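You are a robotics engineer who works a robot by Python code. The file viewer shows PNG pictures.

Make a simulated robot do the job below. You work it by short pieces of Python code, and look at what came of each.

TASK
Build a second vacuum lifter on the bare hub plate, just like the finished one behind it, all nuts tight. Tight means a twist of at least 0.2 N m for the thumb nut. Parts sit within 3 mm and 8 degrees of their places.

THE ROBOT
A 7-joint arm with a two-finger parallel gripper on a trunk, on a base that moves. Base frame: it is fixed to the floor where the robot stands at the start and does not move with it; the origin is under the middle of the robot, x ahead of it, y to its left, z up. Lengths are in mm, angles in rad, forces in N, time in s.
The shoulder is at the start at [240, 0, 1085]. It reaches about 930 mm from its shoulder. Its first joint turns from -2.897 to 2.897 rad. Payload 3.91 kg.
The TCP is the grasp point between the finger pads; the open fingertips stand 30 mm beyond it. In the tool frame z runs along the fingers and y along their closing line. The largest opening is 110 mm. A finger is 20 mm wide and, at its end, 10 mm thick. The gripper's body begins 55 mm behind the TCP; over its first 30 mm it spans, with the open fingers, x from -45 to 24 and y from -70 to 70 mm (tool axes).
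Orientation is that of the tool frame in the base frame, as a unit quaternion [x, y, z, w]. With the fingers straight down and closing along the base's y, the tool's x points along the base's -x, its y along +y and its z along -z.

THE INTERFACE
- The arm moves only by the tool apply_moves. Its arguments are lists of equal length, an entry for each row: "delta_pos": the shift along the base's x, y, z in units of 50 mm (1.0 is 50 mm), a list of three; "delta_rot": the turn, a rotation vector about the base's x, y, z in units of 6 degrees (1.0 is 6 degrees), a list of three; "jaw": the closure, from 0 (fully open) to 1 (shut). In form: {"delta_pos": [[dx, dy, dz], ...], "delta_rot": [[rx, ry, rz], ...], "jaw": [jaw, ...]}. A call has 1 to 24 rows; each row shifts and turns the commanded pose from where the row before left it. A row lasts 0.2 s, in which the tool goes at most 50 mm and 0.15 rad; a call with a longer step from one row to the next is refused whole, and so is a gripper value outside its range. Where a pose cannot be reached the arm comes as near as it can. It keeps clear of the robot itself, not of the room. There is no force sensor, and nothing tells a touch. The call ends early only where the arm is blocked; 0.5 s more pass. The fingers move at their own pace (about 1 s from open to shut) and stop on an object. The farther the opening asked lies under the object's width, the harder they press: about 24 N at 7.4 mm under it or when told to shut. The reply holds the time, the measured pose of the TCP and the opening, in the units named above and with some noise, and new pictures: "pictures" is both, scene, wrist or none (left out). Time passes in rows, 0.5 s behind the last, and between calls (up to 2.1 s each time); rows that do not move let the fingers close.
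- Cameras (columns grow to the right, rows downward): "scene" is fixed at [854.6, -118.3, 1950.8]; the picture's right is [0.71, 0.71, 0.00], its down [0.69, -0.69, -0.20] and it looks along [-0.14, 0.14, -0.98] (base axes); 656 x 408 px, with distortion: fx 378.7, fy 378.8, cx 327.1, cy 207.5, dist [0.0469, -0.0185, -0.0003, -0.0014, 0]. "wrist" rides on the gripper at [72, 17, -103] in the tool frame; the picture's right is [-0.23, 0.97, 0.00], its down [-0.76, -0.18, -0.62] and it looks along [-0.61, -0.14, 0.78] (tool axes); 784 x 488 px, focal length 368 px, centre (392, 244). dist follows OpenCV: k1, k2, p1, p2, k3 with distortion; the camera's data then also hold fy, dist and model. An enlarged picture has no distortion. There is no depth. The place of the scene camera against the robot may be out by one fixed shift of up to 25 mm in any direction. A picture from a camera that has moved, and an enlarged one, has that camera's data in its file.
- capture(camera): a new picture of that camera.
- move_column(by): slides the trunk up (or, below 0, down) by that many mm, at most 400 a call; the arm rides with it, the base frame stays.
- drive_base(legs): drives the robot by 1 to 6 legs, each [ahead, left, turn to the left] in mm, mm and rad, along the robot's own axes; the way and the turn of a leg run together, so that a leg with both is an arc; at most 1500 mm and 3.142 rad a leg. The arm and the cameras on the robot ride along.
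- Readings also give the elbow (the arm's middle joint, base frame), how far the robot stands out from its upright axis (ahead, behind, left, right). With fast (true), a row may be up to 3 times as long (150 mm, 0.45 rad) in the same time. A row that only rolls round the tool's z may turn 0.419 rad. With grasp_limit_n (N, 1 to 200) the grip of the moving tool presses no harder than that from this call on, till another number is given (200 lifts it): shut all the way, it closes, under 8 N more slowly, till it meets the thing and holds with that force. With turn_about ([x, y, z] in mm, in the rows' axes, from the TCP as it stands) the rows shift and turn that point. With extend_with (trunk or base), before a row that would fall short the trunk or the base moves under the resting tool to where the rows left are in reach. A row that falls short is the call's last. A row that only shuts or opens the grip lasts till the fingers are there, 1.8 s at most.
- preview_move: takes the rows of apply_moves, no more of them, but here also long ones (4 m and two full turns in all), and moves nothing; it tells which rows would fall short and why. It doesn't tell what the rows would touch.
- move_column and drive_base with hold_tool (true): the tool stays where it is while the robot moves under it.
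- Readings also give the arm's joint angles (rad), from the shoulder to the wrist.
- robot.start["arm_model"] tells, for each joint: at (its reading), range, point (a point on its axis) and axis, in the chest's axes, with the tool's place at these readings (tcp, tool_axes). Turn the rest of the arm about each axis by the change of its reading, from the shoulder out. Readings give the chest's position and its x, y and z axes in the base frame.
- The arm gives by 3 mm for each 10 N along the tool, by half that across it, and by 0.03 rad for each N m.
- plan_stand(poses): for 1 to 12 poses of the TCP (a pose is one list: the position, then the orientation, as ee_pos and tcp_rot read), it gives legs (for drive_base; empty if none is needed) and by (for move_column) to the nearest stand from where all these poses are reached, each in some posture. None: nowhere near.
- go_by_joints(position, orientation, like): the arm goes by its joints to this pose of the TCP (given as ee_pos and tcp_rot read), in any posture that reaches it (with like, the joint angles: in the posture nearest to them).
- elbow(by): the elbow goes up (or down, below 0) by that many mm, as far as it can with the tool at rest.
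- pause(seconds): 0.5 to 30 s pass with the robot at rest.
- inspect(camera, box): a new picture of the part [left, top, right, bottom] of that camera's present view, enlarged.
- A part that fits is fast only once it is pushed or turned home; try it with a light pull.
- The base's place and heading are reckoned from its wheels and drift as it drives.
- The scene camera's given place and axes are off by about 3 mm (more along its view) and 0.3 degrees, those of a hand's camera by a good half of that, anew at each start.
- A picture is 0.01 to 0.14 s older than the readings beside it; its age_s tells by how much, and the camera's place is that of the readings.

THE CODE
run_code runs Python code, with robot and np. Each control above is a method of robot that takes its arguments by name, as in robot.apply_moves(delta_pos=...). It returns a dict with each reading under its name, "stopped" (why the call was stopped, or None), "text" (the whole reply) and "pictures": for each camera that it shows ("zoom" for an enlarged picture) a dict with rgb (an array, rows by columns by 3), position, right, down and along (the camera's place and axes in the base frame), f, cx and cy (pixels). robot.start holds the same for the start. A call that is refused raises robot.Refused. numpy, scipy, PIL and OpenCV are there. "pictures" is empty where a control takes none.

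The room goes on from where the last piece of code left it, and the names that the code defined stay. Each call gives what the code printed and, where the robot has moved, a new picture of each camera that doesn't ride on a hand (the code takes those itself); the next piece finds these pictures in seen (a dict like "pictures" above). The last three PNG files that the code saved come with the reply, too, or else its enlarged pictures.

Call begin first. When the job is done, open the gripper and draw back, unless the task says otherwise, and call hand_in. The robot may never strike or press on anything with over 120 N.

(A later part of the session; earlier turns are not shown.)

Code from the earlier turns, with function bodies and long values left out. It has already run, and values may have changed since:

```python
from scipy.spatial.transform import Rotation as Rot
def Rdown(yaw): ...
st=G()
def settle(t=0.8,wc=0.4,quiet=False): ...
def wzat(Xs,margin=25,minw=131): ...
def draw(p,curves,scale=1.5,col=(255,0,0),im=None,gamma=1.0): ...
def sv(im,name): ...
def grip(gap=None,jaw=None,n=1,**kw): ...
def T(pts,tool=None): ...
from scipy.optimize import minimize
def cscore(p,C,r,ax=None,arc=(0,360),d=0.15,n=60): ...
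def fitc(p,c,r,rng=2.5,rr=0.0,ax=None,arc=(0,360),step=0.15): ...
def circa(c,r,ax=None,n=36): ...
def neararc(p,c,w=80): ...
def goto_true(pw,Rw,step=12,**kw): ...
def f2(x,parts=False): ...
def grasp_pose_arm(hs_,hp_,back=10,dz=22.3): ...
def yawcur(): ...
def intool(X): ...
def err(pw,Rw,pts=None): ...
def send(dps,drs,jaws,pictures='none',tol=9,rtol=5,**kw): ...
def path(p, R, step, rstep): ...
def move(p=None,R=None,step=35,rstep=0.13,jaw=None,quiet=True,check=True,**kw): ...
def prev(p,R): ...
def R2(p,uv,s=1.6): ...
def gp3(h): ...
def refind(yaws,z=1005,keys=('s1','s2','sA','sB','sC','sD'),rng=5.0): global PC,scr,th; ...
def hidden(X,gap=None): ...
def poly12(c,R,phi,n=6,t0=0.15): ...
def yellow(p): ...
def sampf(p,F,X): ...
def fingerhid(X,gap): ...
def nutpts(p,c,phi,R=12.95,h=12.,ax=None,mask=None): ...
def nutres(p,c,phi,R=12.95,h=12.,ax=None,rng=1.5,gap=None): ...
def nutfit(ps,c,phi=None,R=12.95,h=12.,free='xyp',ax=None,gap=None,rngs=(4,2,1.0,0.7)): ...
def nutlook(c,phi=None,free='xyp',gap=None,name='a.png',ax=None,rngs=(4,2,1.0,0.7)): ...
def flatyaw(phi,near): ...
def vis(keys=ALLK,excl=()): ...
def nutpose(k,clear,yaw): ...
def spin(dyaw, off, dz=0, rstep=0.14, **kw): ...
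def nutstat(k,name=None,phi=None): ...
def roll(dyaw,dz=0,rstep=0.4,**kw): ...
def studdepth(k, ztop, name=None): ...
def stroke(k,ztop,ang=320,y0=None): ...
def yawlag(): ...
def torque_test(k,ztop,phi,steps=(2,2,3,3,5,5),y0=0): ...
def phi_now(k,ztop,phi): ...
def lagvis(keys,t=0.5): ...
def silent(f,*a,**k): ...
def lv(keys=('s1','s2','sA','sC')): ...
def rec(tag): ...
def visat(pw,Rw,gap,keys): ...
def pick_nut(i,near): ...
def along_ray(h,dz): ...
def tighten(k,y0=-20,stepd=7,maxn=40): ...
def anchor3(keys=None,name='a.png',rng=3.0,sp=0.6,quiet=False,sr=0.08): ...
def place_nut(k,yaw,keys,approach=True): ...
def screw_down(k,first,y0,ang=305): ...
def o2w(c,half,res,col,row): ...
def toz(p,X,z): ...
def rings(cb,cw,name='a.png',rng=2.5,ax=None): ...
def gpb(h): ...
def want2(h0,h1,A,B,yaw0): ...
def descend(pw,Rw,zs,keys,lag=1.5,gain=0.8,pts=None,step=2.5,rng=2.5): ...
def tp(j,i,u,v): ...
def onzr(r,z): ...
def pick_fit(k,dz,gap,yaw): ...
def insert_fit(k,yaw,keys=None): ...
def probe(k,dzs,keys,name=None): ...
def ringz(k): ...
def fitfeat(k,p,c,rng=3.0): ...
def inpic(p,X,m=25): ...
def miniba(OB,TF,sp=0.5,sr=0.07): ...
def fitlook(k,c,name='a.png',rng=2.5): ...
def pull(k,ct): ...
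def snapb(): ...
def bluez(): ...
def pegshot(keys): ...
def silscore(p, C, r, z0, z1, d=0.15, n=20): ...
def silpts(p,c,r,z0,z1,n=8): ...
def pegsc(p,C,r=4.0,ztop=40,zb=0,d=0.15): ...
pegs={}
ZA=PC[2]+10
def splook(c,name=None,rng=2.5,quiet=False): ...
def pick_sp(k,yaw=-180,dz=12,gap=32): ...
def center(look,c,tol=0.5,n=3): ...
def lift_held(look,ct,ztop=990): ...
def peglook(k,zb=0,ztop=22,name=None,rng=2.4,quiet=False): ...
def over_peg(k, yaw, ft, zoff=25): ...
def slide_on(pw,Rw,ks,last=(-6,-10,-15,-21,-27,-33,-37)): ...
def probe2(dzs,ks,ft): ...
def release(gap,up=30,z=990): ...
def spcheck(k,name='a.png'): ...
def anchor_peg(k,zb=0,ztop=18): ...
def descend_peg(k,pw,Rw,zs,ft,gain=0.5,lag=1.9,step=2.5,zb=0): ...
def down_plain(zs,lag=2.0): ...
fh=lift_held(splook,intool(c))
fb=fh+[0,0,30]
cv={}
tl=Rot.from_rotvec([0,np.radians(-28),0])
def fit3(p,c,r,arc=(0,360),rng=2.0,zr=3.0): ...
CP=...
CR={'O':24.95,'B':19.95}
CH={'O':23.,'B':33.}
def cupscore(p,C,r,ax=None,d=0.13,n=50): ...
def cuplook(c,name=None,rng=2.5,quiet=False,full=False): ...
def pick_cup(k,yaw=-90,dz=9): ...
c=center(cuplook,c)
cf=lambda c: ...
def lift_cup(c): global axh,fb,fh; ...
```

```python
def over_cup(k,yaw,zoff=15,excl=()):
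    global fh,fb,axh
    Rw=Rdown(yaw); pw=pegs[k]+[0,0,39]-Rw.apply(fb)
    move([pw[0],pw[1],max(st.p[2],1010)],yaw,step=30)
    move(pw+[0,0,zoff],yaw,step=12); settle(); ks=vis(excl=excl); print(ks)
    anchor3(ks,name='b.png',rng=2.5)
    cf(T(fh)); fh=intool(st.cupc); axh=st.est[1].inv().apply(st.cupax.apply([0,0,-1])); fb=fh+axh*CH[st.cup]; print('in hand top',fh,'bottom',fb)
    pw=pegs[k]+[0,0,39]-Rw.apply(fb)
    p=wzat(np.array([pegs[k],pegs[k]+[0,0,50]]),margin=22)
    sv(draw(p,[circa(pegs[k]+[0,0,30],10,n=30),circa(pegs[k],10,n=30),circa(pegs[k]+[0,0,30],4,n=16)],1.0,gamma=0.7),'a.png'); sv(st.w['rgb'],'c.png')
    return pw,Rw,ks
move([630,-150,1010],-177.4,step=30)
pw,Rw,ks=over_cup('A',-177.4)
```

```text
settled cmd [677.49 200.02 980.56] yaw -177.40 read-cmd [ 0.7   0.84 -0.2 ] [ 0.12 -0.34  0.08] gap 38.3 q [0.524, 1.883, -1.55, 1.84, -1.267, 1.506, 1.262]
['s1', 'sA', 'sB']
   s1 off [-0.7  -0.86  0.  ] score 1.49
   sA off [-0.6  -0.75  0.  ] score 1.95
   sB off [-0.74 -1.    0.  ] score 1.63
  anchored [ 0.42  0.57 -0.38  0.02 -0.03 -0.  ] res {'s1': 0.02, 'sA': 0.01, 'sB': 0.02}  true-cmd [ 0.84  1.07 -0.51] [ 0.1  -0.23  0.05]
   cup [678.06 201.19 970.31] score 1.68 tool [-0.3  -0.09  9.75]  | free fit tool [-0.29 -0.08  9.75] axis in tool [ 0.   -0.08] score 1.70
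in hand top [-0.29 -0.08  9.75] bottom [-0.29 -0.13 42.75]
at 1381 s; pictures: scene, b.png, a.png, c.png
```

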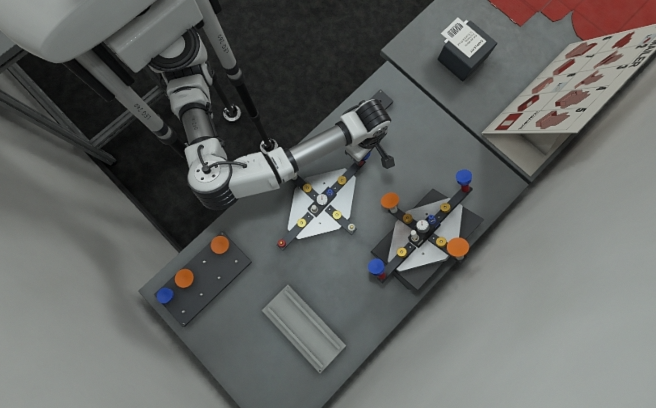

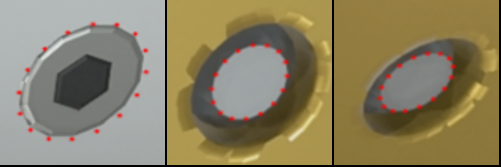

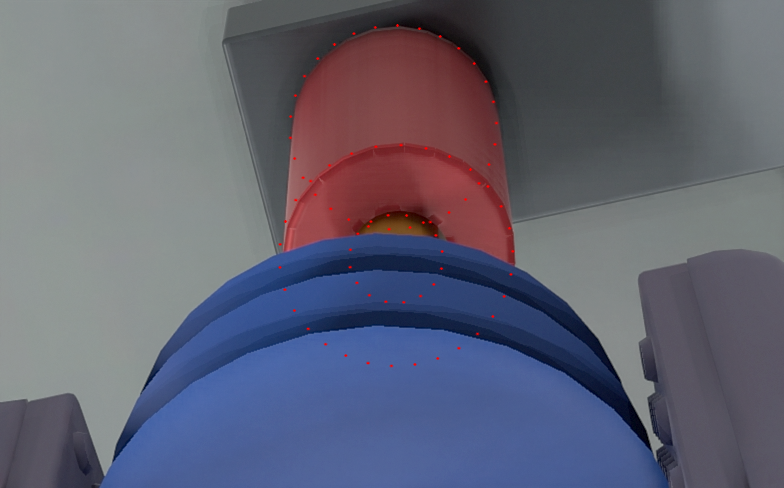

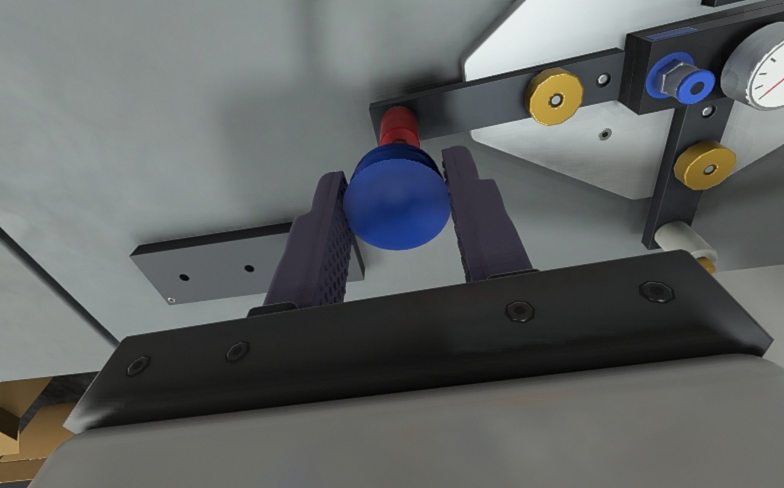

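```python
def cupstate():
    silent(cf,T(fh)); t=intool(st.cupc); a=np.degrees(st.est[1].inv().apply(st.cupax.apply([0,0,-1]))[:2])
    print('     cup top above arm %.2f (seat %.1f)  xy off peg'%(st.cupc[2]-ZA,30+CH[st.cup]),(st.cupc-pegs[st.pk])[:2],'slip',t-fh,'tilt',a)
st.pk='A'
ok=slide_on(pw,Rw,ks,last=(-5,-7)); print(ok); cupstate(); sv(st.nim,'a.png'); sv(st.w['rgb'],'c.png')
```

```text
z 971.6 err [-0.67  0.43  0.43] rot [ 0.05 -0.12  0.05] true-cmd [-0.14  1.72 -0.58] 
  z 969.6 err [-0.7  -1.    0.29] rot [ 0.04 -0.11  0.06] true-cmd [-0.51  0.5  -0.29] 
  z 967.6 err [ 0.01 -0.28 -0.73] rot [ 0.04 -0.14  0.05] true-cmd [-0.14  0.72 -1.02] 
  z 966.1 err [-0.64  0.46 -0.27] rot [ 0.04 -0.13  0.05] true-cmd [-0.79  1.32 -1.29] 
  z 964.6 err [ 0.12 -0.24  0.25] rot [ 0.06 -0.13  0.04] true-cmd [-0.35  0.85 -1.05] 
  z 962.6 err [-0.18 -0.02 -0.28] rot [-0.07  0.05  0.05] true-cmd [-0.59  0.95 -1.33] 
  z 960.6 err [-0.3  -0.03  0.39] rot [-0.05  0.05  0.04] true-cmd [-0.71  0.94 -0.94] 
  z 958.6 err [-0.3   0.02  0.26] rot [-0.08  0.06  0.04] true-cmd [-0.71  1.   -0.68] 
True
     cup top above arm 65.23 (seat 63.0)  xy off peg [-0.33 -0.04] slip [-0.02  0.    0.03] tilt [ 0.19 -0.08]
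at 1391 s; pictures: scene, a.png, c.png
```

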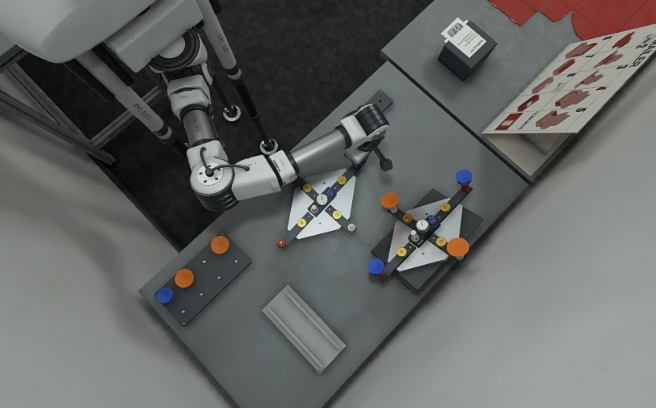

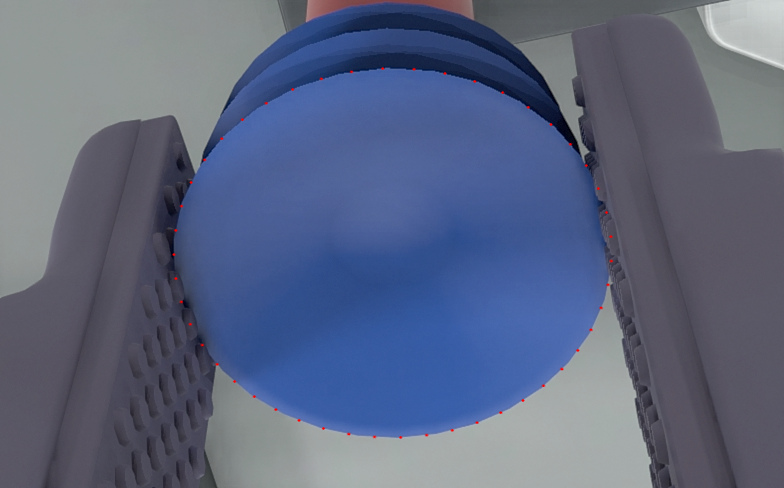

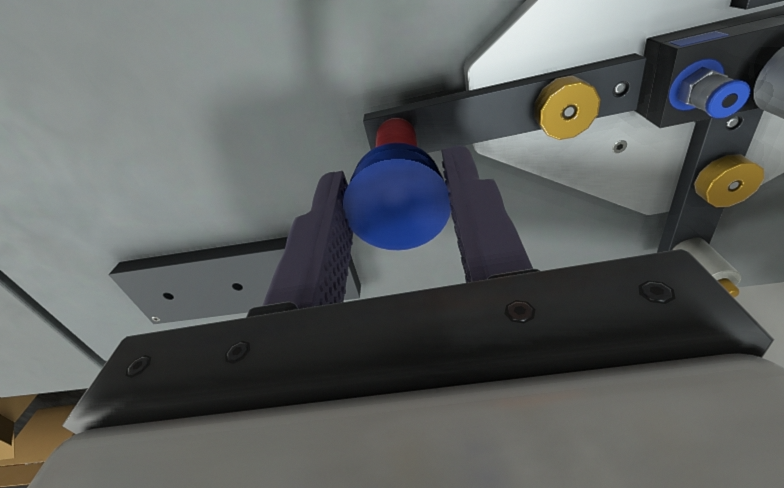

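```python
def probec(dzs,ks):
    for dz in dzs:
        move(st.p+[0,0,dz],step=2); settle(0.6,quiet=True); g=silent(anchor3,ks,name=None,rng=2.5,sp=0.8)
        print('  dz %.1f cmd z %.1f lag %.2f'%(dz,st.p[2],st.est[0][2]-st.p[2]),st.last['finger_gap'],'' if g else 'NOANCHOR'); cupstate()
probec([-1.5,-1.5,-1.5,-1.5,-1.5],ks)
probec([4,1.5,1.5],ks); sv(st.nim,'a.png')
```

```text
dz -1.5 cmd z 958.0 lag -0.74 38.3 
     cup top above arm 63.68 (seat 63.0)  xy off peg [-0.27 -0.03] slip [-0.    0.    0.01] tilt [ 0.21 -0.09]
  dz -1.5 cmd z 956.5 lag 0.27 38.3 
     cup top above arm 63.18 (seat 63.0)  xy off peg [-0.11  0.19] slip [-0.01 -0.    0.02] tilt [ 0.13 -0.07]
  dz -1.5 cmd z 955.0 lag 1.59 38.3 
     cup top above arm 63.02 (seat 63.0)  xy off peg [-0.15  0.18] slip [-0.01  0.    0.01] tilt [ 0.11 -0.07]
  dz -1.5 cmd z 953.5 lag 3.01 38.3 
     cup top above arm 62.93 (seat 63.0)  xy off peg [-0.19  0.17] slip [-0.01  0.    0.01] tilt [ 0.06 -0.08]
  dz -1.5 cmd z 952.0 lag 4.44 38.3 
     cup top above arm 62.87 (seat 63.0)  xy off peg [-0.16  0.14] slip [-0.  0.  0.] tilt [ 0.02 -0.07]
  dz 4.0 cmd z 956.0 lag 0.77 38.3 
     cup top above arm 63.19 (seat 63.0)  xy off peg [-0.03  0.19] slip [-0.01 -0.01  0.02] tilt [ 0.02 -0.08]
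  dz 1.5 cmd z 957.5 lag -0.63 38.3 
     cup top above arm 63.31 (seat 63.0)  xy off peg [-0.03  0.21] slip [-0.01 -0.    0.  ] tilt [ 0.07 -0.09]
  dz 1.5 cmd z 959.0 lag -1.96 38.3 
     cup top above arm 63.48 (seat 63.0)  xy off peg [0.02 0.25] slip [-0.  0. -0.] tilt [ 0.12 -0.08]
at 1399 s; pictures: scene, a.png
```

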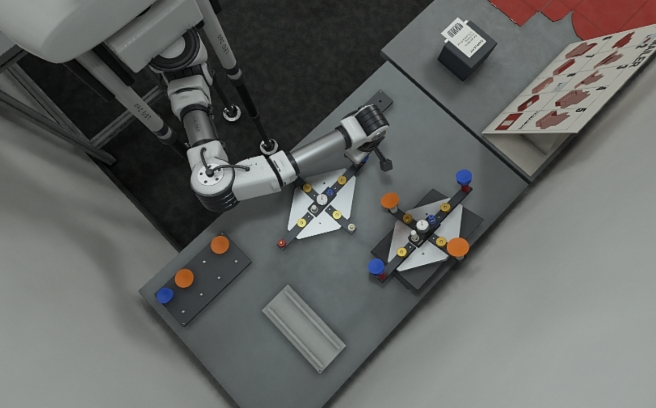

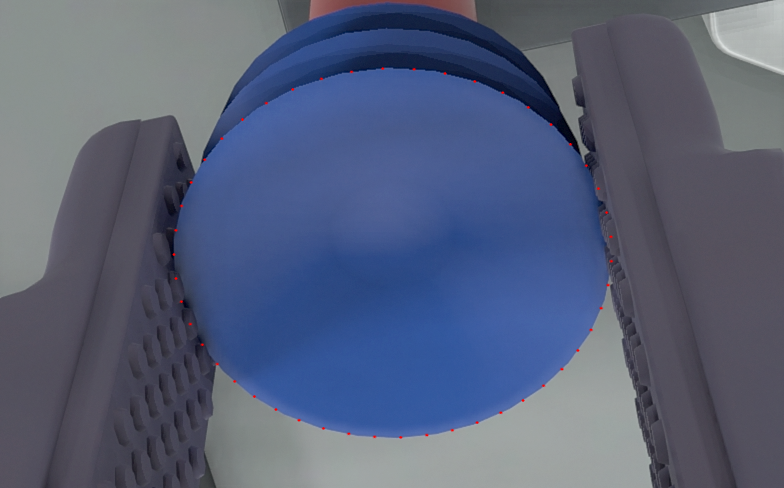

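```python
probec([1.2],ks); probec([-3,-2.5,2.5],ks)
release(54,up=30); silent(anchor3,ks,name=None,rng=2.5)
def cupcheck(k,name='a.png'):
    c=pegs[k]+[0,0,30+CH[st.cup]]; cuplook(c,name,full=True)
    print('  cup',k,'top centre - nominal',st.cupc-c,'tilt',np.degrees(st.cupax.as_rotvec()))
cupcheck('A'); sv(st.w['rgb'],'c.png'); move([st.p[0],st.p[1],1010],step=15)
```

```text
dz 1.2 cmd z 960.2 lag -0.16 38.3 
     cup top above arm 66.47 (seat 63.0)  xy off peg [0.17 0.3 ] slip [-0.01 -0.    0.02] tilt [ 0.03 -0.09]
  dz -3.0 cmd z 957.2 lag -0.51 38.3 
     cup top above arm 63.12 (seat 63.0)  xy off peg [0.16 0.28] slip [-0.01  0.    0.01] tilt [ 0.04 -0.08]
  dz -2.5 cmd z 954.7 lag 1.67 38.3 
     cup top above arm 62.80 (seat 63.0)  xy off peg [0.13 0.26] slip [-0.01  0.    0.01] tilt [ 0.04 -0.09]
  dz 2.5 cmd z 957.2 lag -0.65 38.3 
     cup top above arm 62.97 (seat 63.0)  xy off peg [0.2 0.3] slip [-0.01  0.    0.02] tilt [ 0.04 -0.09]
gap 54.3 t 1404.8
   cup [676.79 200.27 946.81] score 1.52 tool [-0.38 -0.63 40.12]  | free fit tool [-0.49 -0.66 40.36] axis in tool [-0.08 -0.19] score 1.52
  cup A top centre - nominal [-0.41  0.26 -0.24] tilt [0.09 0.14 0.  ]
at 1408 s; pictures: scene, a.png, c.png
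```

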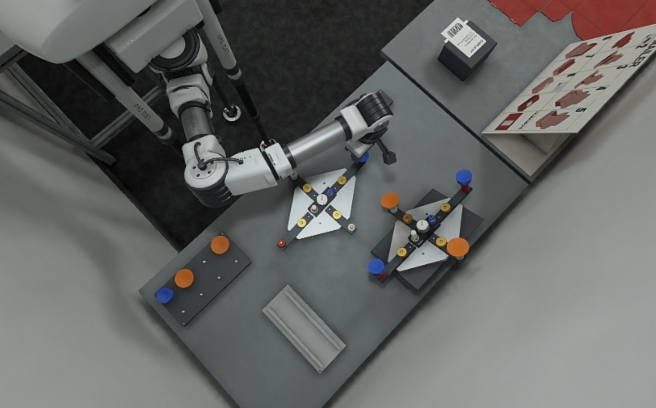

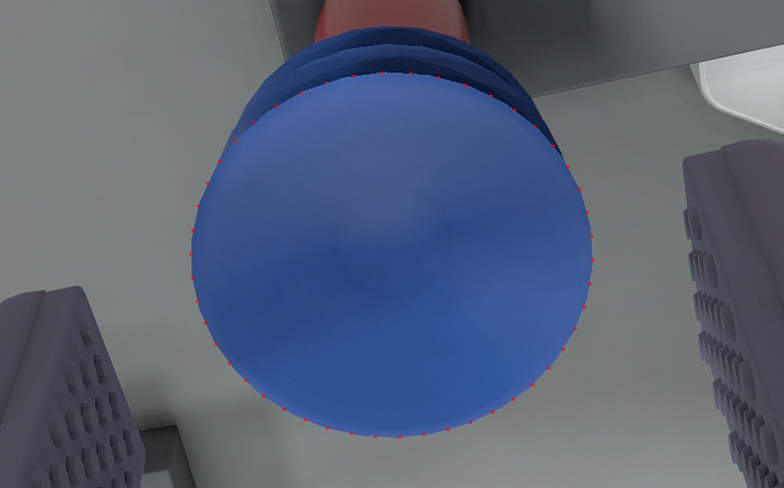

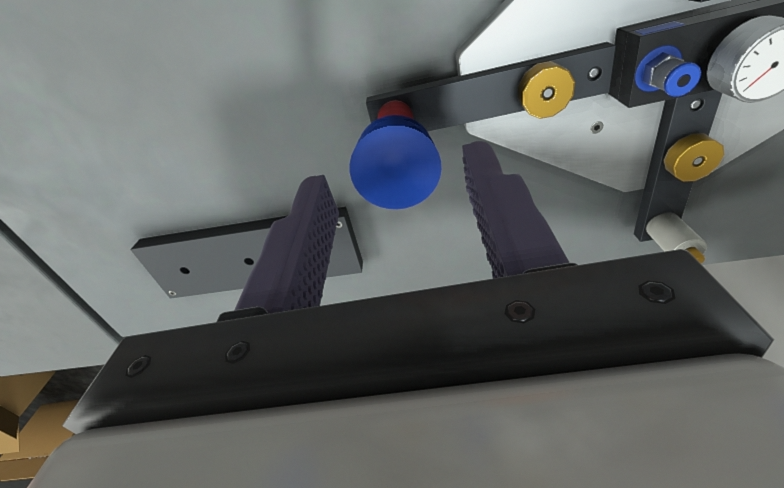

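```python
def regrip_cup(k,ks,yaw,dz=9.7):
    global fh,fb
    c=pegs[k]+[0,0,30+CH[st.cup]]
    move(c+[0,0,38],yaw,step=12); settle(quiet=True); silent(anchor3,ks,name=None,rng=2.5); c=cuplook(c)
    goto_true(c+[0,0,dz],Rdown(yaw),step=5); settle(quiet=True); silent(anchor3,ks,name=None,rng=2.5); c=cuplook(c); c=center(cuplook,c,tol=0.45)
    grip(jaw=1.0); settle(quiet=True); silent(anchor3,ks,name=None,rng=2.5); cf(c); fh=intool(st.cupc); print('lag',st.est[0]-st.p); cupstate()
regrip_cup('A',ks,-177.4)
probec([-2,-2,-1.5],ks)
probec([4,1.5,1.2],ks)
```

```text
cup [676.68 200.32 946.81] score 1.56 tool [ 0.4   0.66 37.04] 
   cup [676.91 200.18 946.81] score 1.54 tool [ 0.02 -0.    9.86] 
gap 38.2 t 1413.6
   cup [676.91 200.21 946.81] score 1.55 tool [ 0.02 -0.04  9.86]  | free fit tool [-0.2  -0.08 10.27] axis in tool [-0.19  0.11] score 1.65
lag [-0.68  0.81 -0.81]
     cup top above arm 62.58 (seat 63.0)  xy off peg [-0.41  0.21] slip [-0.  0.  0.] tilt [-0.2   0.11]
  dz -2.0 cmd z 955.5 lag 1.06 38.2 
     cup top above arm 62.45 (seat 63.0)  xy off peg [-0.34  0.12] slip [-0.    0.01 -0.  ] tilt [-0.21  0.11]
  dz -2.0 cmd z 953.5 lag 2.91 38.2 
     cup top above arm 62.30 (seat 63.0)  xy off peg [-0.36  0.12] slip [-0.01  0.01  0.  ] tilt [-0.28  0.11]
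  dz -1.5 cmd z 952.0 lag 4.22 38.2 
     cup top above arm 62.05 (seat 63.0)  xy off peg [-0.41  0.07] slip [-0.04  0.    0.06] tilt [-0.41  0.12]
  dz 4.0 cmd z 956.0 lag 0.90 38.2 
     cup top above arm 62.74 (seat 63.0)  xy off peg [-0.08  0.19] slip [-0.03  0.01  0.05] tilt [-0.36  0.12]
  dz 1.5 cmd z 957.5 lag -0.57 38.2 
     cup top above arm 62.82 (seat 63.0)  xy off peg [-0.07  0.18] slip [-0.01  0.    0.  ] tilt [-0.26  0.12]
  dz 1.2 cmd z 958.7 lag -1.68 38.2 
     cup top above arm 62.91 (seat 63.0)  xy off peg [-0.05  0.2 ] slip [-0.  0. -0.] tilt [-0.23  0.11]
at 1421 s; pictures: scene, 4022_zoom.png, 4023_zoom.png, 4024_zoom.png
```

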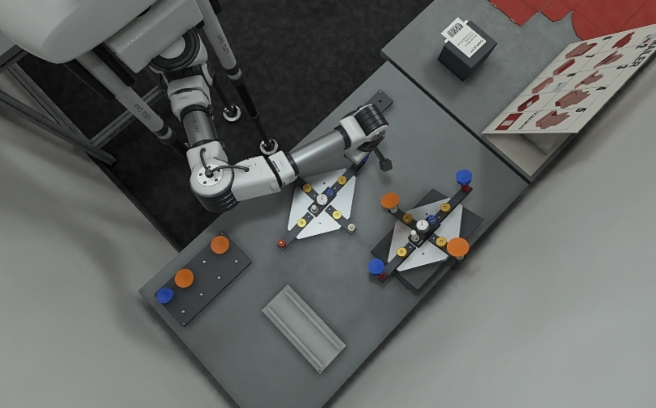

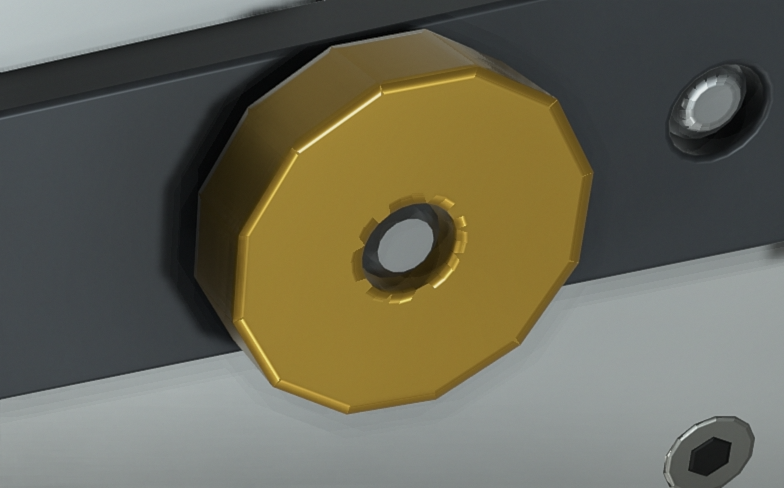

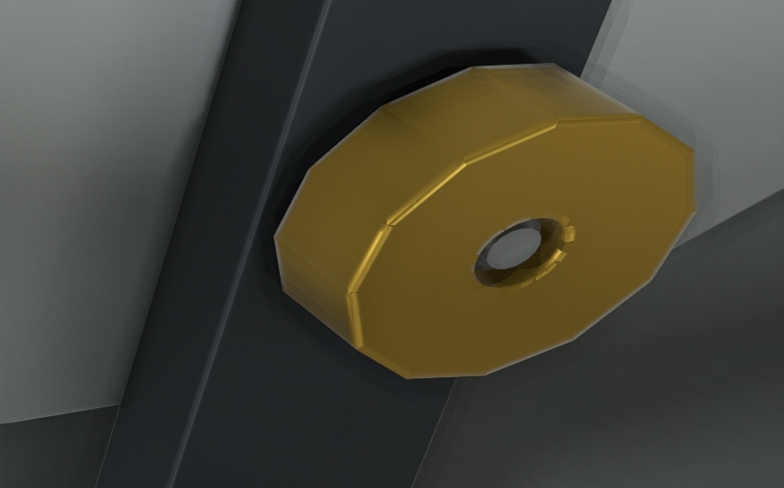

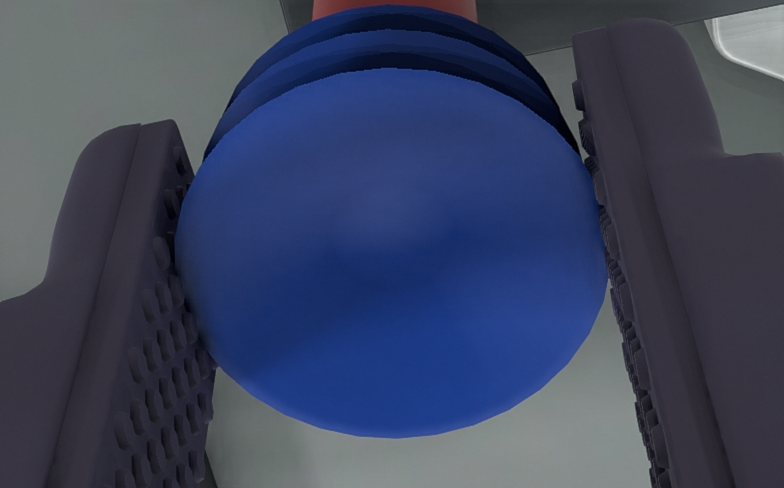

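```python
probec([-1.5],ks)
grip(46); grip(jaw=1.0,grasp_limit_n=2); settle(1.0,quiet=True); silent(anchor3,ks,name=None,rng=2.5); print(st.last['finger_gap']); cupstate()
def softpull(ks,dzs=(2,2,2),anch=True):
    c=pegs[st.pk]+[0,0,30+CH[st.cup]]
    for dz in dzs:
        move(st.p+[0,0,dz],step=2); settle(0.6,quiet=True)
        if anch: silent(anchor3,ks,name=None,rng=2.5,sp=0.8)
        silent(cuplook,c,None,3.5,True,True); t=intool(st.cupc)
        print('  up %.1f cmd z %.1f lag %.2f gap %.1f cup top above arm %.2f, in tool'%(dz,st.p[2],st.est[0][2]-st.p[2],st.last['finger_gap'],st.cupc[2]-ZA),t,'xy off',(st.cupc-pegs[st.pk])[:2])
softpull(ks); sv(st.nim,'a.png')
```

```text
dz -1.5 cmd z 957.2 lag -0.35 38.2 
     cup top above arm 62.74 (seat 63.0)  xy off peg [-0.1   0.17] slip [-0.01  0.   -0.  ] tilt [-0.24  0.11]
gap 46.4 t 1422.5
gap 39.5 t 1424.0
39.6
     cup top above arm 63.06 (seat 63.0)  xy off peg [-0.03  0.19] slip [ 0.09  0.   -0.75] tilt [-0.23  0.09]
  up 2.0 cmd z 959.2 lag -1.66 gap 39.2 cup top above arm 63.28, in tool [-0.16 -0.07 10.42] xy off [0.02 0.19]
  up 2.0 cmd z 961.2 lag -1.43 gap 39.5 cup top above arm 62.95, in tool [-0.4  -0.07 12.99] xy off [0.03 0.16]
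  up 2.0 cmd z 963.2 lag -1.48 gap 39.4 cup top above arm 62.89, in tool [-0.57 -0.09 14.98] xy off [-0.03  0.19]
at 1429 s; pictures: scene, a.png
```

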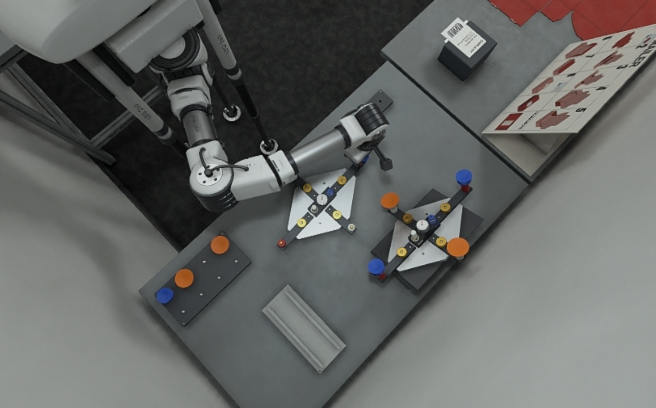

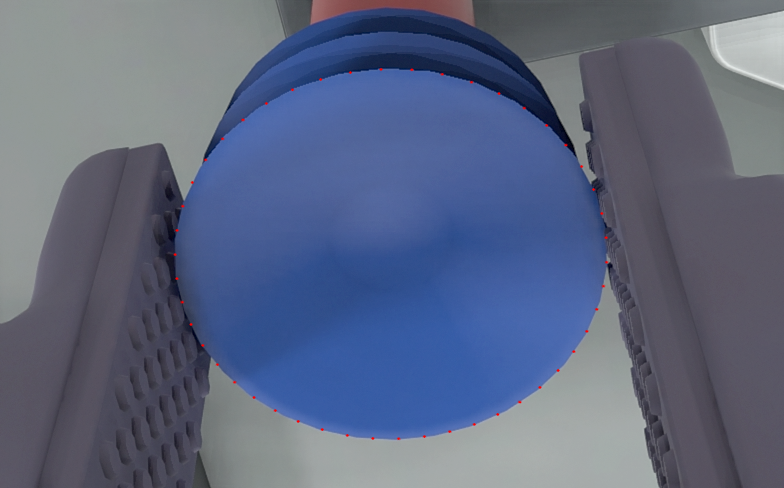

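```python
grip(54,grasp_limit_n=200); settle(0.5,quiet=True); move(st.p+[0,0,26],step=7); settle(0.6,quiet=True); silent(anchor3,ks,name=None,rng=2.5); cupcheck('A',None)
move([st.p[0],st.p[1],1010],step=15); move([630,-150,1010],-120,step=30)
c=pick_cup('O1',dz=14); c=center(cuplook,c); sv(st.w['rgb'],'b.png')
```

```text
gap 54.6 t 1429.6
   cup [677.02 200.24 946.81] score 1.51 tool [-0.13 -0.03 41.96]  | free fit tool [-0.13 -0.04 41.95] axis in tool [-0.44  0.1 ] score 1.52
  cup A top centre - nominal [-0.07  0.21  0.01] tilt [0.08 0.22 0.  ]
gap 63.5 t 1436.5
settled cmd [ 574.2 -255.2  952.2] yaw -90.00 read-cmd [-0.34  2.03 -0.54] [0.17 0.11 0.15] gap 63.5 q [1.695, 1.67, -1.431, 2.065, -1.412, 1.646, -1.19]
   cup [ 573.34 -254.57  897.2 ] score 1.36 tool [-0.68 -0.59 54.67]  | free fit tool [-0.63 -0.59 54.51] axis in tool [-1.25  0.03] score 1.65
settled cmd [ 573.55 -255.78  933.53] yaw -90.09 read-cmd [-0.39  1.01 -0.52] [0.32 0.21 0.2 ] gap 63.5 q [1.698, 1.648, -1.468, 2.073, -1.449, 1.623, -1.19]
   cup [ 572.75 -254.7   897.2 ] score 1.43 tool [ 0.42 -0.52 36.01]  | free fit tool [ 0.3  -0.57 36.26] axis in tool [-1.3   0.04] score 1.64
settled cmd [ 573.21 -255.5   911.51] yaw -90.09 read-cmd [-0.84  1.77 -1.43] [0.29 0.21 0.21] gap 63.5 q [1.698, 1.623, -1.513, 2.082, -1.492, 1.595, -1.185]
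   cup [ 572.19 -254.51  897.2 ] score 1.61 tool [-0.1  -0.51 13.46]  | free fit tool [-0.49 -0.62 14.17] axis in tool [-1.26 -0.05] score 1.74
at 1444 s; pictures: scene, a.png, b.png
```

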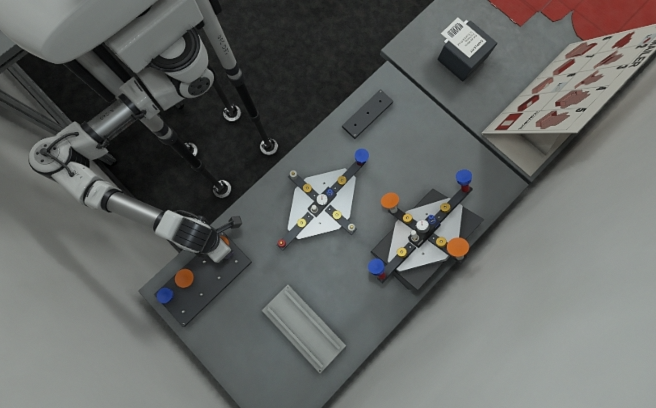

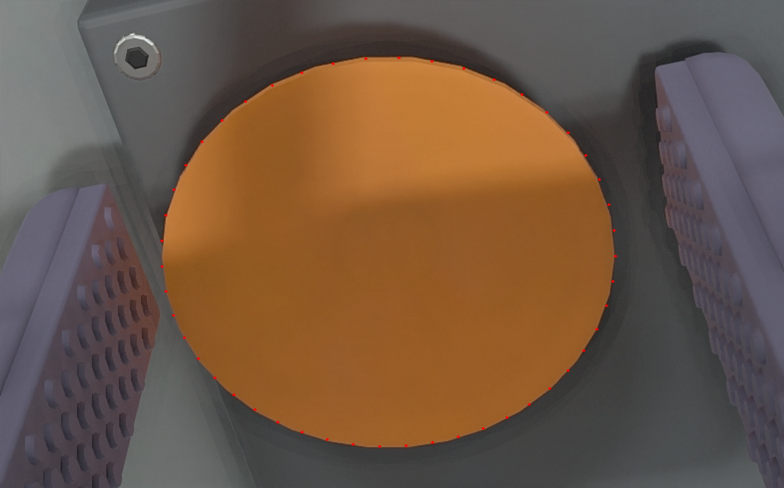

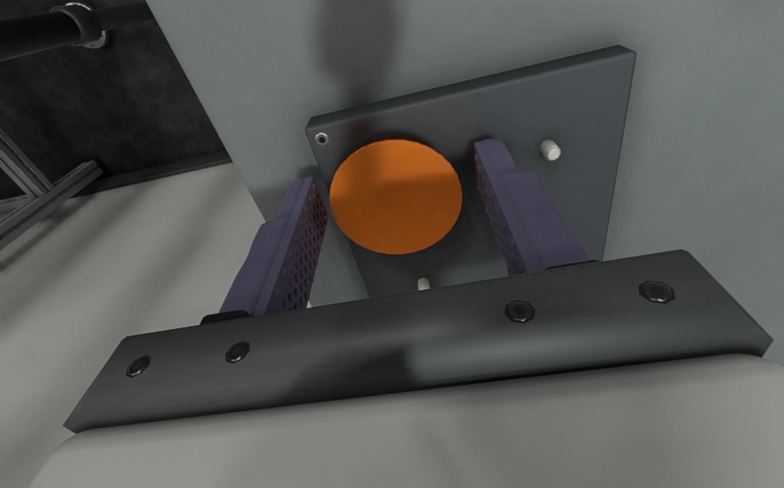

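```python
def cupscore(p,C,r,ax=None,d=0.13,n=50):
    C=np.atleast_2d(C); up=np.array([0,0,1.]) if ax is None else ax.apply([0,0,1.])
    a=np.degrees(np.arctan2(*st.R.apply([1,0,0])[[1,0]])); t=1.0 if st.cup=='O' else 0.
    return (cscore(p,C-t*up,r,ax,(a-68,a+68),d=d,n=n)+cscore(p,C,r,ax,(a+180-68,a+180+68),d=d,n=n))/2
c=cf(c); c=center(cuplook,c); lift_cup(c)
```

```text
cup [ 572.09 -254.8   897.2 ] score 1.66 tool [-0.38 -0.61 13.46]  | free fit tool [-0.65 -0.68 14.01] axis in tool [-0.29  0.11] score 1.75
gap 47.7 t 1444.8
   cup [ 572.64 -254.88  897.14] score 1.66 tool [-0.46 -0.05 13.46]  | free fit tool [-0.63 -0.11 13.81] axis in tool [-0.29  0.93] score 1.77
   cup [ 572.69 -255.23  901.55] score 1.58 tool [-0.47 -0.06 13.46]  | free fit tool [-0.64 -0.11 13.84] axis in tool [-0.31  0.96] score 1.70
   cup [ 572.58 -255.14  915.62] score 1.46 tool [-0.46 -0.06 13.46]  | free fit tool [-0.67 -0.12 13.9 ] axis in tool [-0.35  1.  ] score 1.57
settled cmd [ 573.21 -255.5  1010.  ] yaw -90.09 read-cmd [-0.7   1.58 -1.73] [0.35 0.22 0.17] gap 47.7 q [1.689, 1.744, -1.325, 2.019, -1.3, 1.712, -1.203]
   cup [ 572.72 -254.99  995.5 ] score 1.28 tool [-0.47 -0.05 13.46]  | free fit tool [-0.72 -0.14 14.02] axis in tool [-0.33  1.  ] score 1.40
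in hand top [-0.72 -0.14 14.02] bottom [-0.86  0.27 37.01] axis [-0.01  0.02  1.  ]
at 1451 s; pictures: scene, a.png, b.png
```

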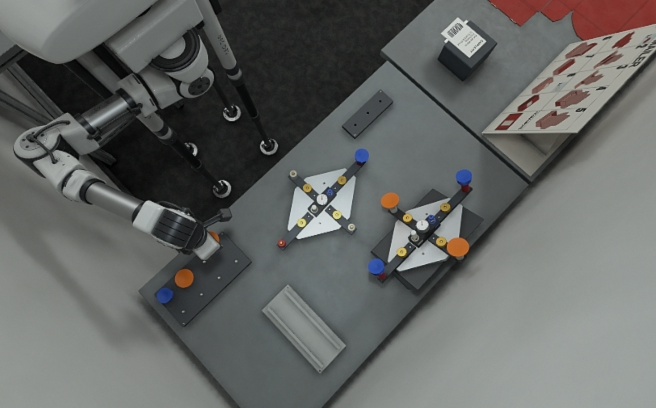

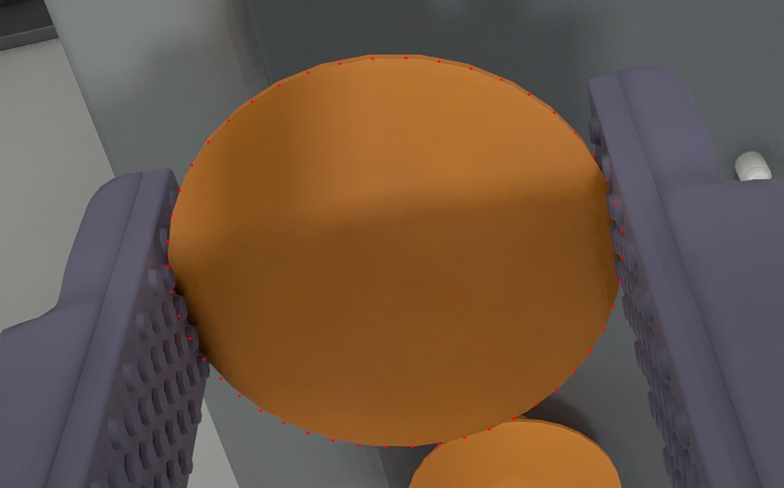

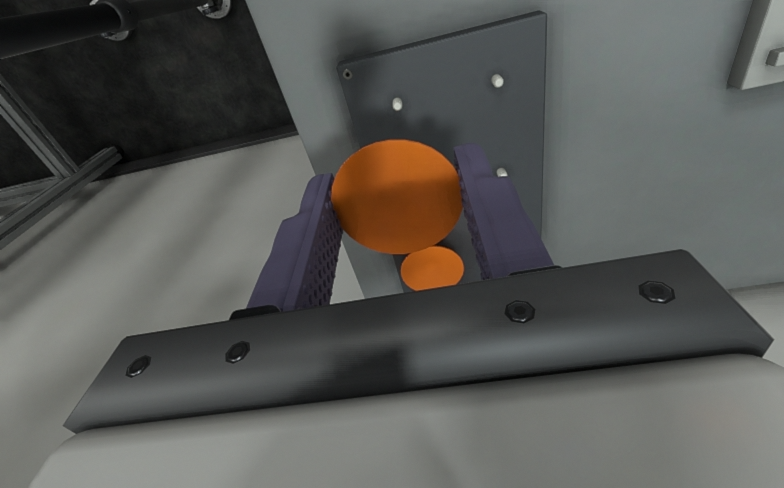

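```python
def tiltfix(axh):
    # tool-frame rotation t with t(axh)=z, so the part's axis ends up vertical
    v=np.cross(axh,[0,0,1.]); return Rot.from_rotvec(v)
def over_cup(k,yaw,zoff=15,excl=()):
    global fh,fb,axh
    st.pk=k; Rw=Rdown(yaw)*tiltfix(axh); pw=pegs[k]+[0,0,39]-Rw.apply(fb)
    move([pw[0],pw[1],max(st.p[2],1010)],yaw,step=30)
    move(pw+[0,0,zoff],(yaw,tiltfix(axh)),step=12); settle(); ks=vis(excl=excl); print(ks)
    anchor3(ks,name='b.png',rng=2.5)
    cf(T(fh)); fh=intool(st.cupc); axh=st.est[1].inv().apply(st.cupax.apply([0,0,-1])); fb=fh+axh*CH[st.cup]; print('in hand top',fh,'bottom',fb,'world tilt',np.degrees(st.cupax.as_rotvec()))
    Rw=Rdown(yaw)*tiltfix(axh); pw=pegs[k]+[0,0,39]-Rw.apply(fb)
    p=wzat(np.array([pegs[k],pegs[k]+[0,0,50]]),margin=22)
    sv(draw(p,[circa(pegs[k]+[0,0,30],10,n=30),circa(pegs[k],10,n=30),circa(pegs[k]+[0,0,30],4,n=16)],1.0,gamma=0.7),'a.png'); sv(st.w['rgb'],'c.png')
    return pw,Rw,ks
move([660,-60,1010],-35,step=30)
pw,Rw,ks=over_cup('C',-35,zoff=20,excl=('s1','sA','sB'))
```

```text
settled cmd [797.04  40.69 979.83] yaw -35.00 read-cmd [-2.94 -0.47 -0.64] [-0.01 -0.1   0.07] gap 47.7 q [0.7, 1.742, -1.491, 1.518, -1.401, 1.676, -1.698]
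['s2', 'sC', 'sD']
   s2 off [ 0.15 -0.68  0.  ] score 1.45
   sC off [ 0.16 -0.66  0.  ] score 2.08
   sD off [ 0.2  -0.64  0.  ] score 1.71
  anchored [-0.15  0.66  0.08  0.01 -0.   -0.01] res {'s2': 0.02, 'sC': 0.02, 'sD': 0.03}  true-cmd [-1.92  0.38 -0.3 ] [ 0.01 -0.07  0.03]
   cup [795.44  40.39 965.51] score 1.53 tool [-0.71 -0.14 14.02]  | free fit tool [-0.71 -0.12 13.98] axis in tool [-0.02  0.9 ] score 1.54
in hand top [-0.71 -0.12 13.98] bottom [-0.71  0.25 36.98] world tilt [0.1  0.25 0.  ]
at 1456 s; pictures: scene, b.png, a.png, c.png
```

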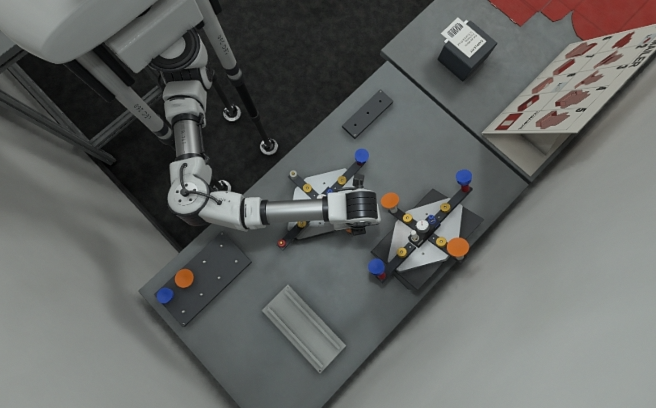

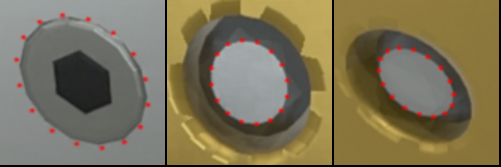

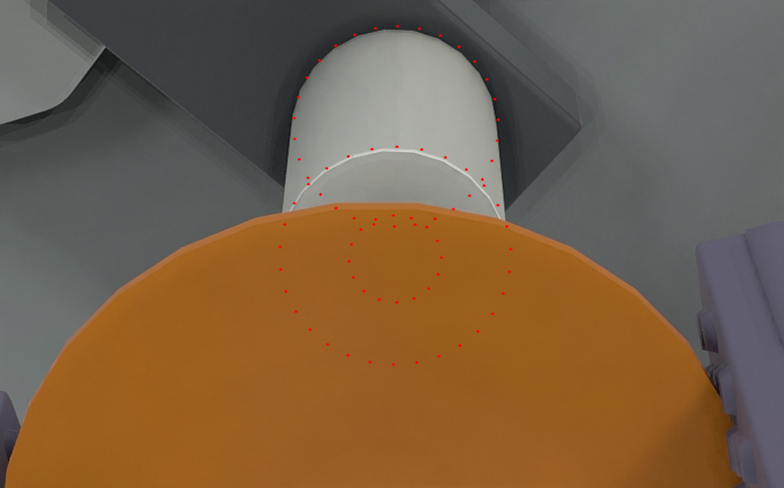

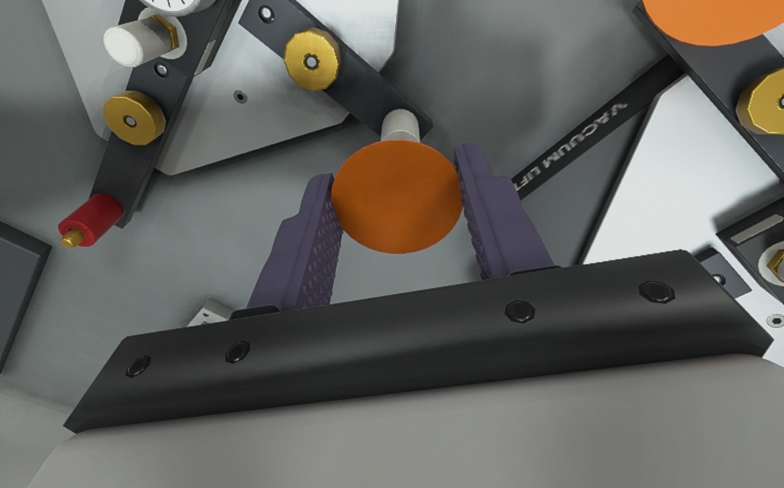

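```python
pw=pw+[0.1,-0.05,0]
ok=slide_on(pw,Rw,ks,last=(-5,-7)); print(ok); cupstate(); sv(st.nim,'a.png'); sv(st.w['rgb'],'c.png')
```

```text
z 965.8 err [ 0.01  1.04 -0.27] rot [0.06 0.14 0.02] true-cmd [-1.69  2.06 -1.01] 
  z 963.8 err [0.77 0.34 0.28] rot [0.07 0.15 0.03] true-cmd [-0.92  1.87 -0.73] 
  z 961.8 err [-0.47  0.09 -0.1 ] rot [0.09 0.15 0.02] true-cmd [-1.77  1.79 -0.83] 
  z 960.3 err [-0.44  0.12 -0.09] rot [0.07 0.16 0.03] true-cmd [-1.98  1.87 -0.92] 
  z 958.8 err [-0.07 -0.28 -0.06] rot [0.08 0.15 0.02] true-cmd [-1.83  1.52 -0.98] 
  z 956.8 err [-0.1  -0.24 -0.04] rot [0.09 0.15 0.03] true-cmd [-1.9   1.43 -1.02] 
  z 954.8 err [-0.09 -0.23  0.44] rot [0.08 0.16 0.04] true-cmd [-1.89  1.43 -0.59] 
  z 952.8 err [-0.1  -0.21 -0.65] rot [0.08 0.17 0.04] true-cmd [-1.89  1.45 -1.24] 
True
     cup top above arm 54.35 (seat 53.0)  xy off peg [-0.06 -0.24] slip [ 0.02 -0.01 -0.01] tilt [-0.04  0.92]
at 1467 s; pictures: scene, a.png, c.png
```

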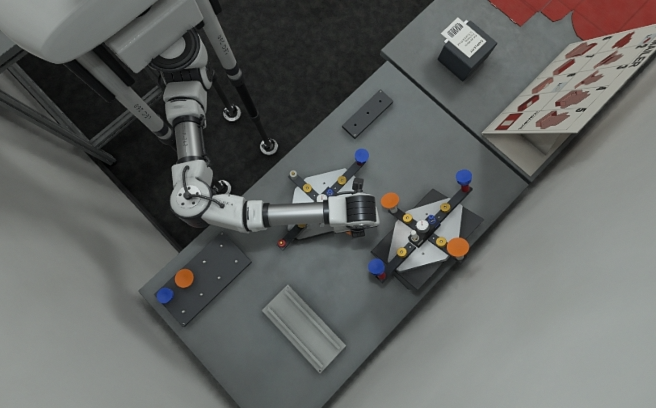

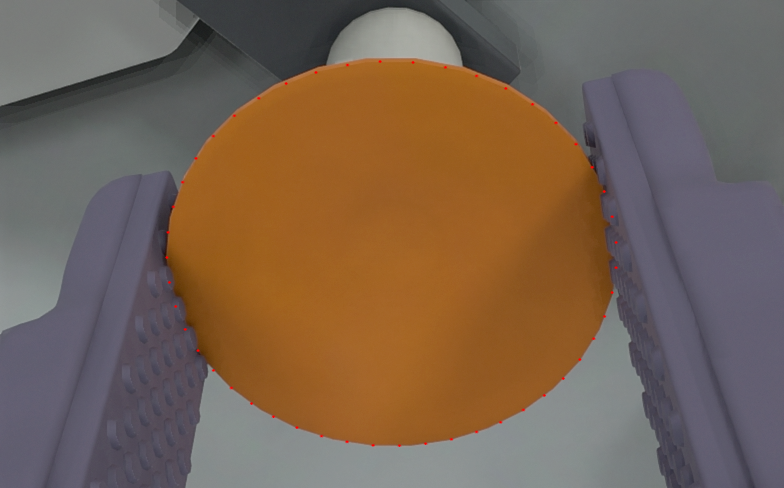

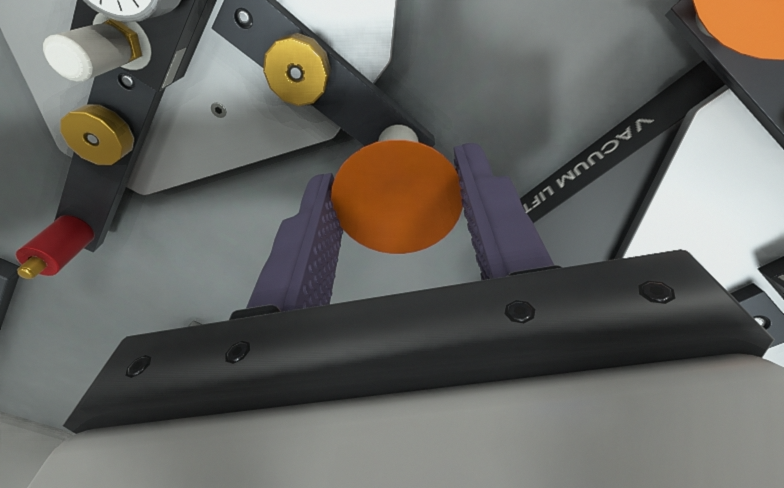

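```python
def home_and_test(ks):
    for i in range(7):
        probec([-1.5],ks)
        if st.est[0][2]-st.p[2]>3.2: break
    probec([st.est[0][2]-st.p[2]+0.5],ks)
    g=2*CR[st.cup]
    grip(g+6); grip(jaw=1.0,grasp_limit_n=2); settle(1.0,quiet=True); silent(anchor3,ks,name=None,rng=2.5); print(st.last['finger_gap']); cupstate()
    softpull(ks)
    grip(g+14,grasp_limit_n=200); settle(0.5,quiet=True); move(st.p+[0,0,24],step=7); settle(0.6,quiet=True); silent(anchor3,ks,name=None,rng=2.5); cupcheck(st.pk,'a.png'); sv(st.w['rgb'],'c.png')
home_and_test(ks)
```

```text
dz -1.5 cmd z 951.9 lag -0.72 47.7 
     cup top above arm 53.38 (seat 53.0)  xy off peg [-0.07 -0.23] slip [ 0.02 -0.01 -0.01] tilt [-0.04  0.93]
  dz -1.5 cmd z 950.4 lag 0.44 47.7 
     cup top above arm 53.08 (seat 53.0)  xy off peg [ 0.12 -0.12] slip [ 0.04  0.   -0.05] tilt [0.01 0.92]
  dz -1.5 cmd z 948.9 lag 1.88 47.7 
     cup top above arm 52.98 (seat 53.0)  xy off peg [ 0.14 -0.15] slip [ 0.02 -0.01 -0.01] tilt [-0.01  0.95]
  dz -1.5 cmd z 947.4 lag 3.31 47.7 
     cup top above arm 52.92 (seat 53.0)  xy off peg [ 0.16 -0.16] slip [ 0.03 -0.01 -0.02] tilt [0.01 0.96]
  dz 3.8 cmd z 951.2 lag -0.24 47.7 
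     cup top above arm 53.19 (seat 53.0)  xy off peg [ 0.14 -0.09] slip [ 0.03 -0.01 -0.04] tilt [0.03 0.96]
gap 55.6 t 1473.2
gap 49.7 t 1474.0
49.7
     cup top above arm 53.30 (seat 53.0)  xy off peg [ 0.18 -0.04] slip [ 0.25 -0.15 -1.11] tilt [0.02 0.91]
  up 2.0 cmd z 953.2 lag -1.93 gap 49.1 cup top above arm 53.16, in tool [-0.46 -0.18 14.29] xy off [ 0.19 -0.03]
  up 2.0 cmd z 955.2 lag -1.52 gap 49.4 cup top above arm 53.16, in tool [-0.38 -0.15 16.7 ] xy off [0.14 0.01]
  up 2.0 cmd z 957.2 lag -1.42 gap 49.4 cup top above arm 53.13, in tool [-0.35 -0.14 18.82] xy off [ 0.2  -0.04]
gap 64.3 t 1479.4
   cup [797.53  39.94 936.81] score 1.48 tool [-1.16  0.88 43.47]  | free fit tool [-1.21  0.87 43.59] axis in tool [-0.19  1.01] score 1.49
  cup C top centre - nominal [ 0.22 -0.11 -0.11] tilt [ 0.04 -0.02  0.  ]
at 1482 s; pictures: scene, a.png, c.png
```

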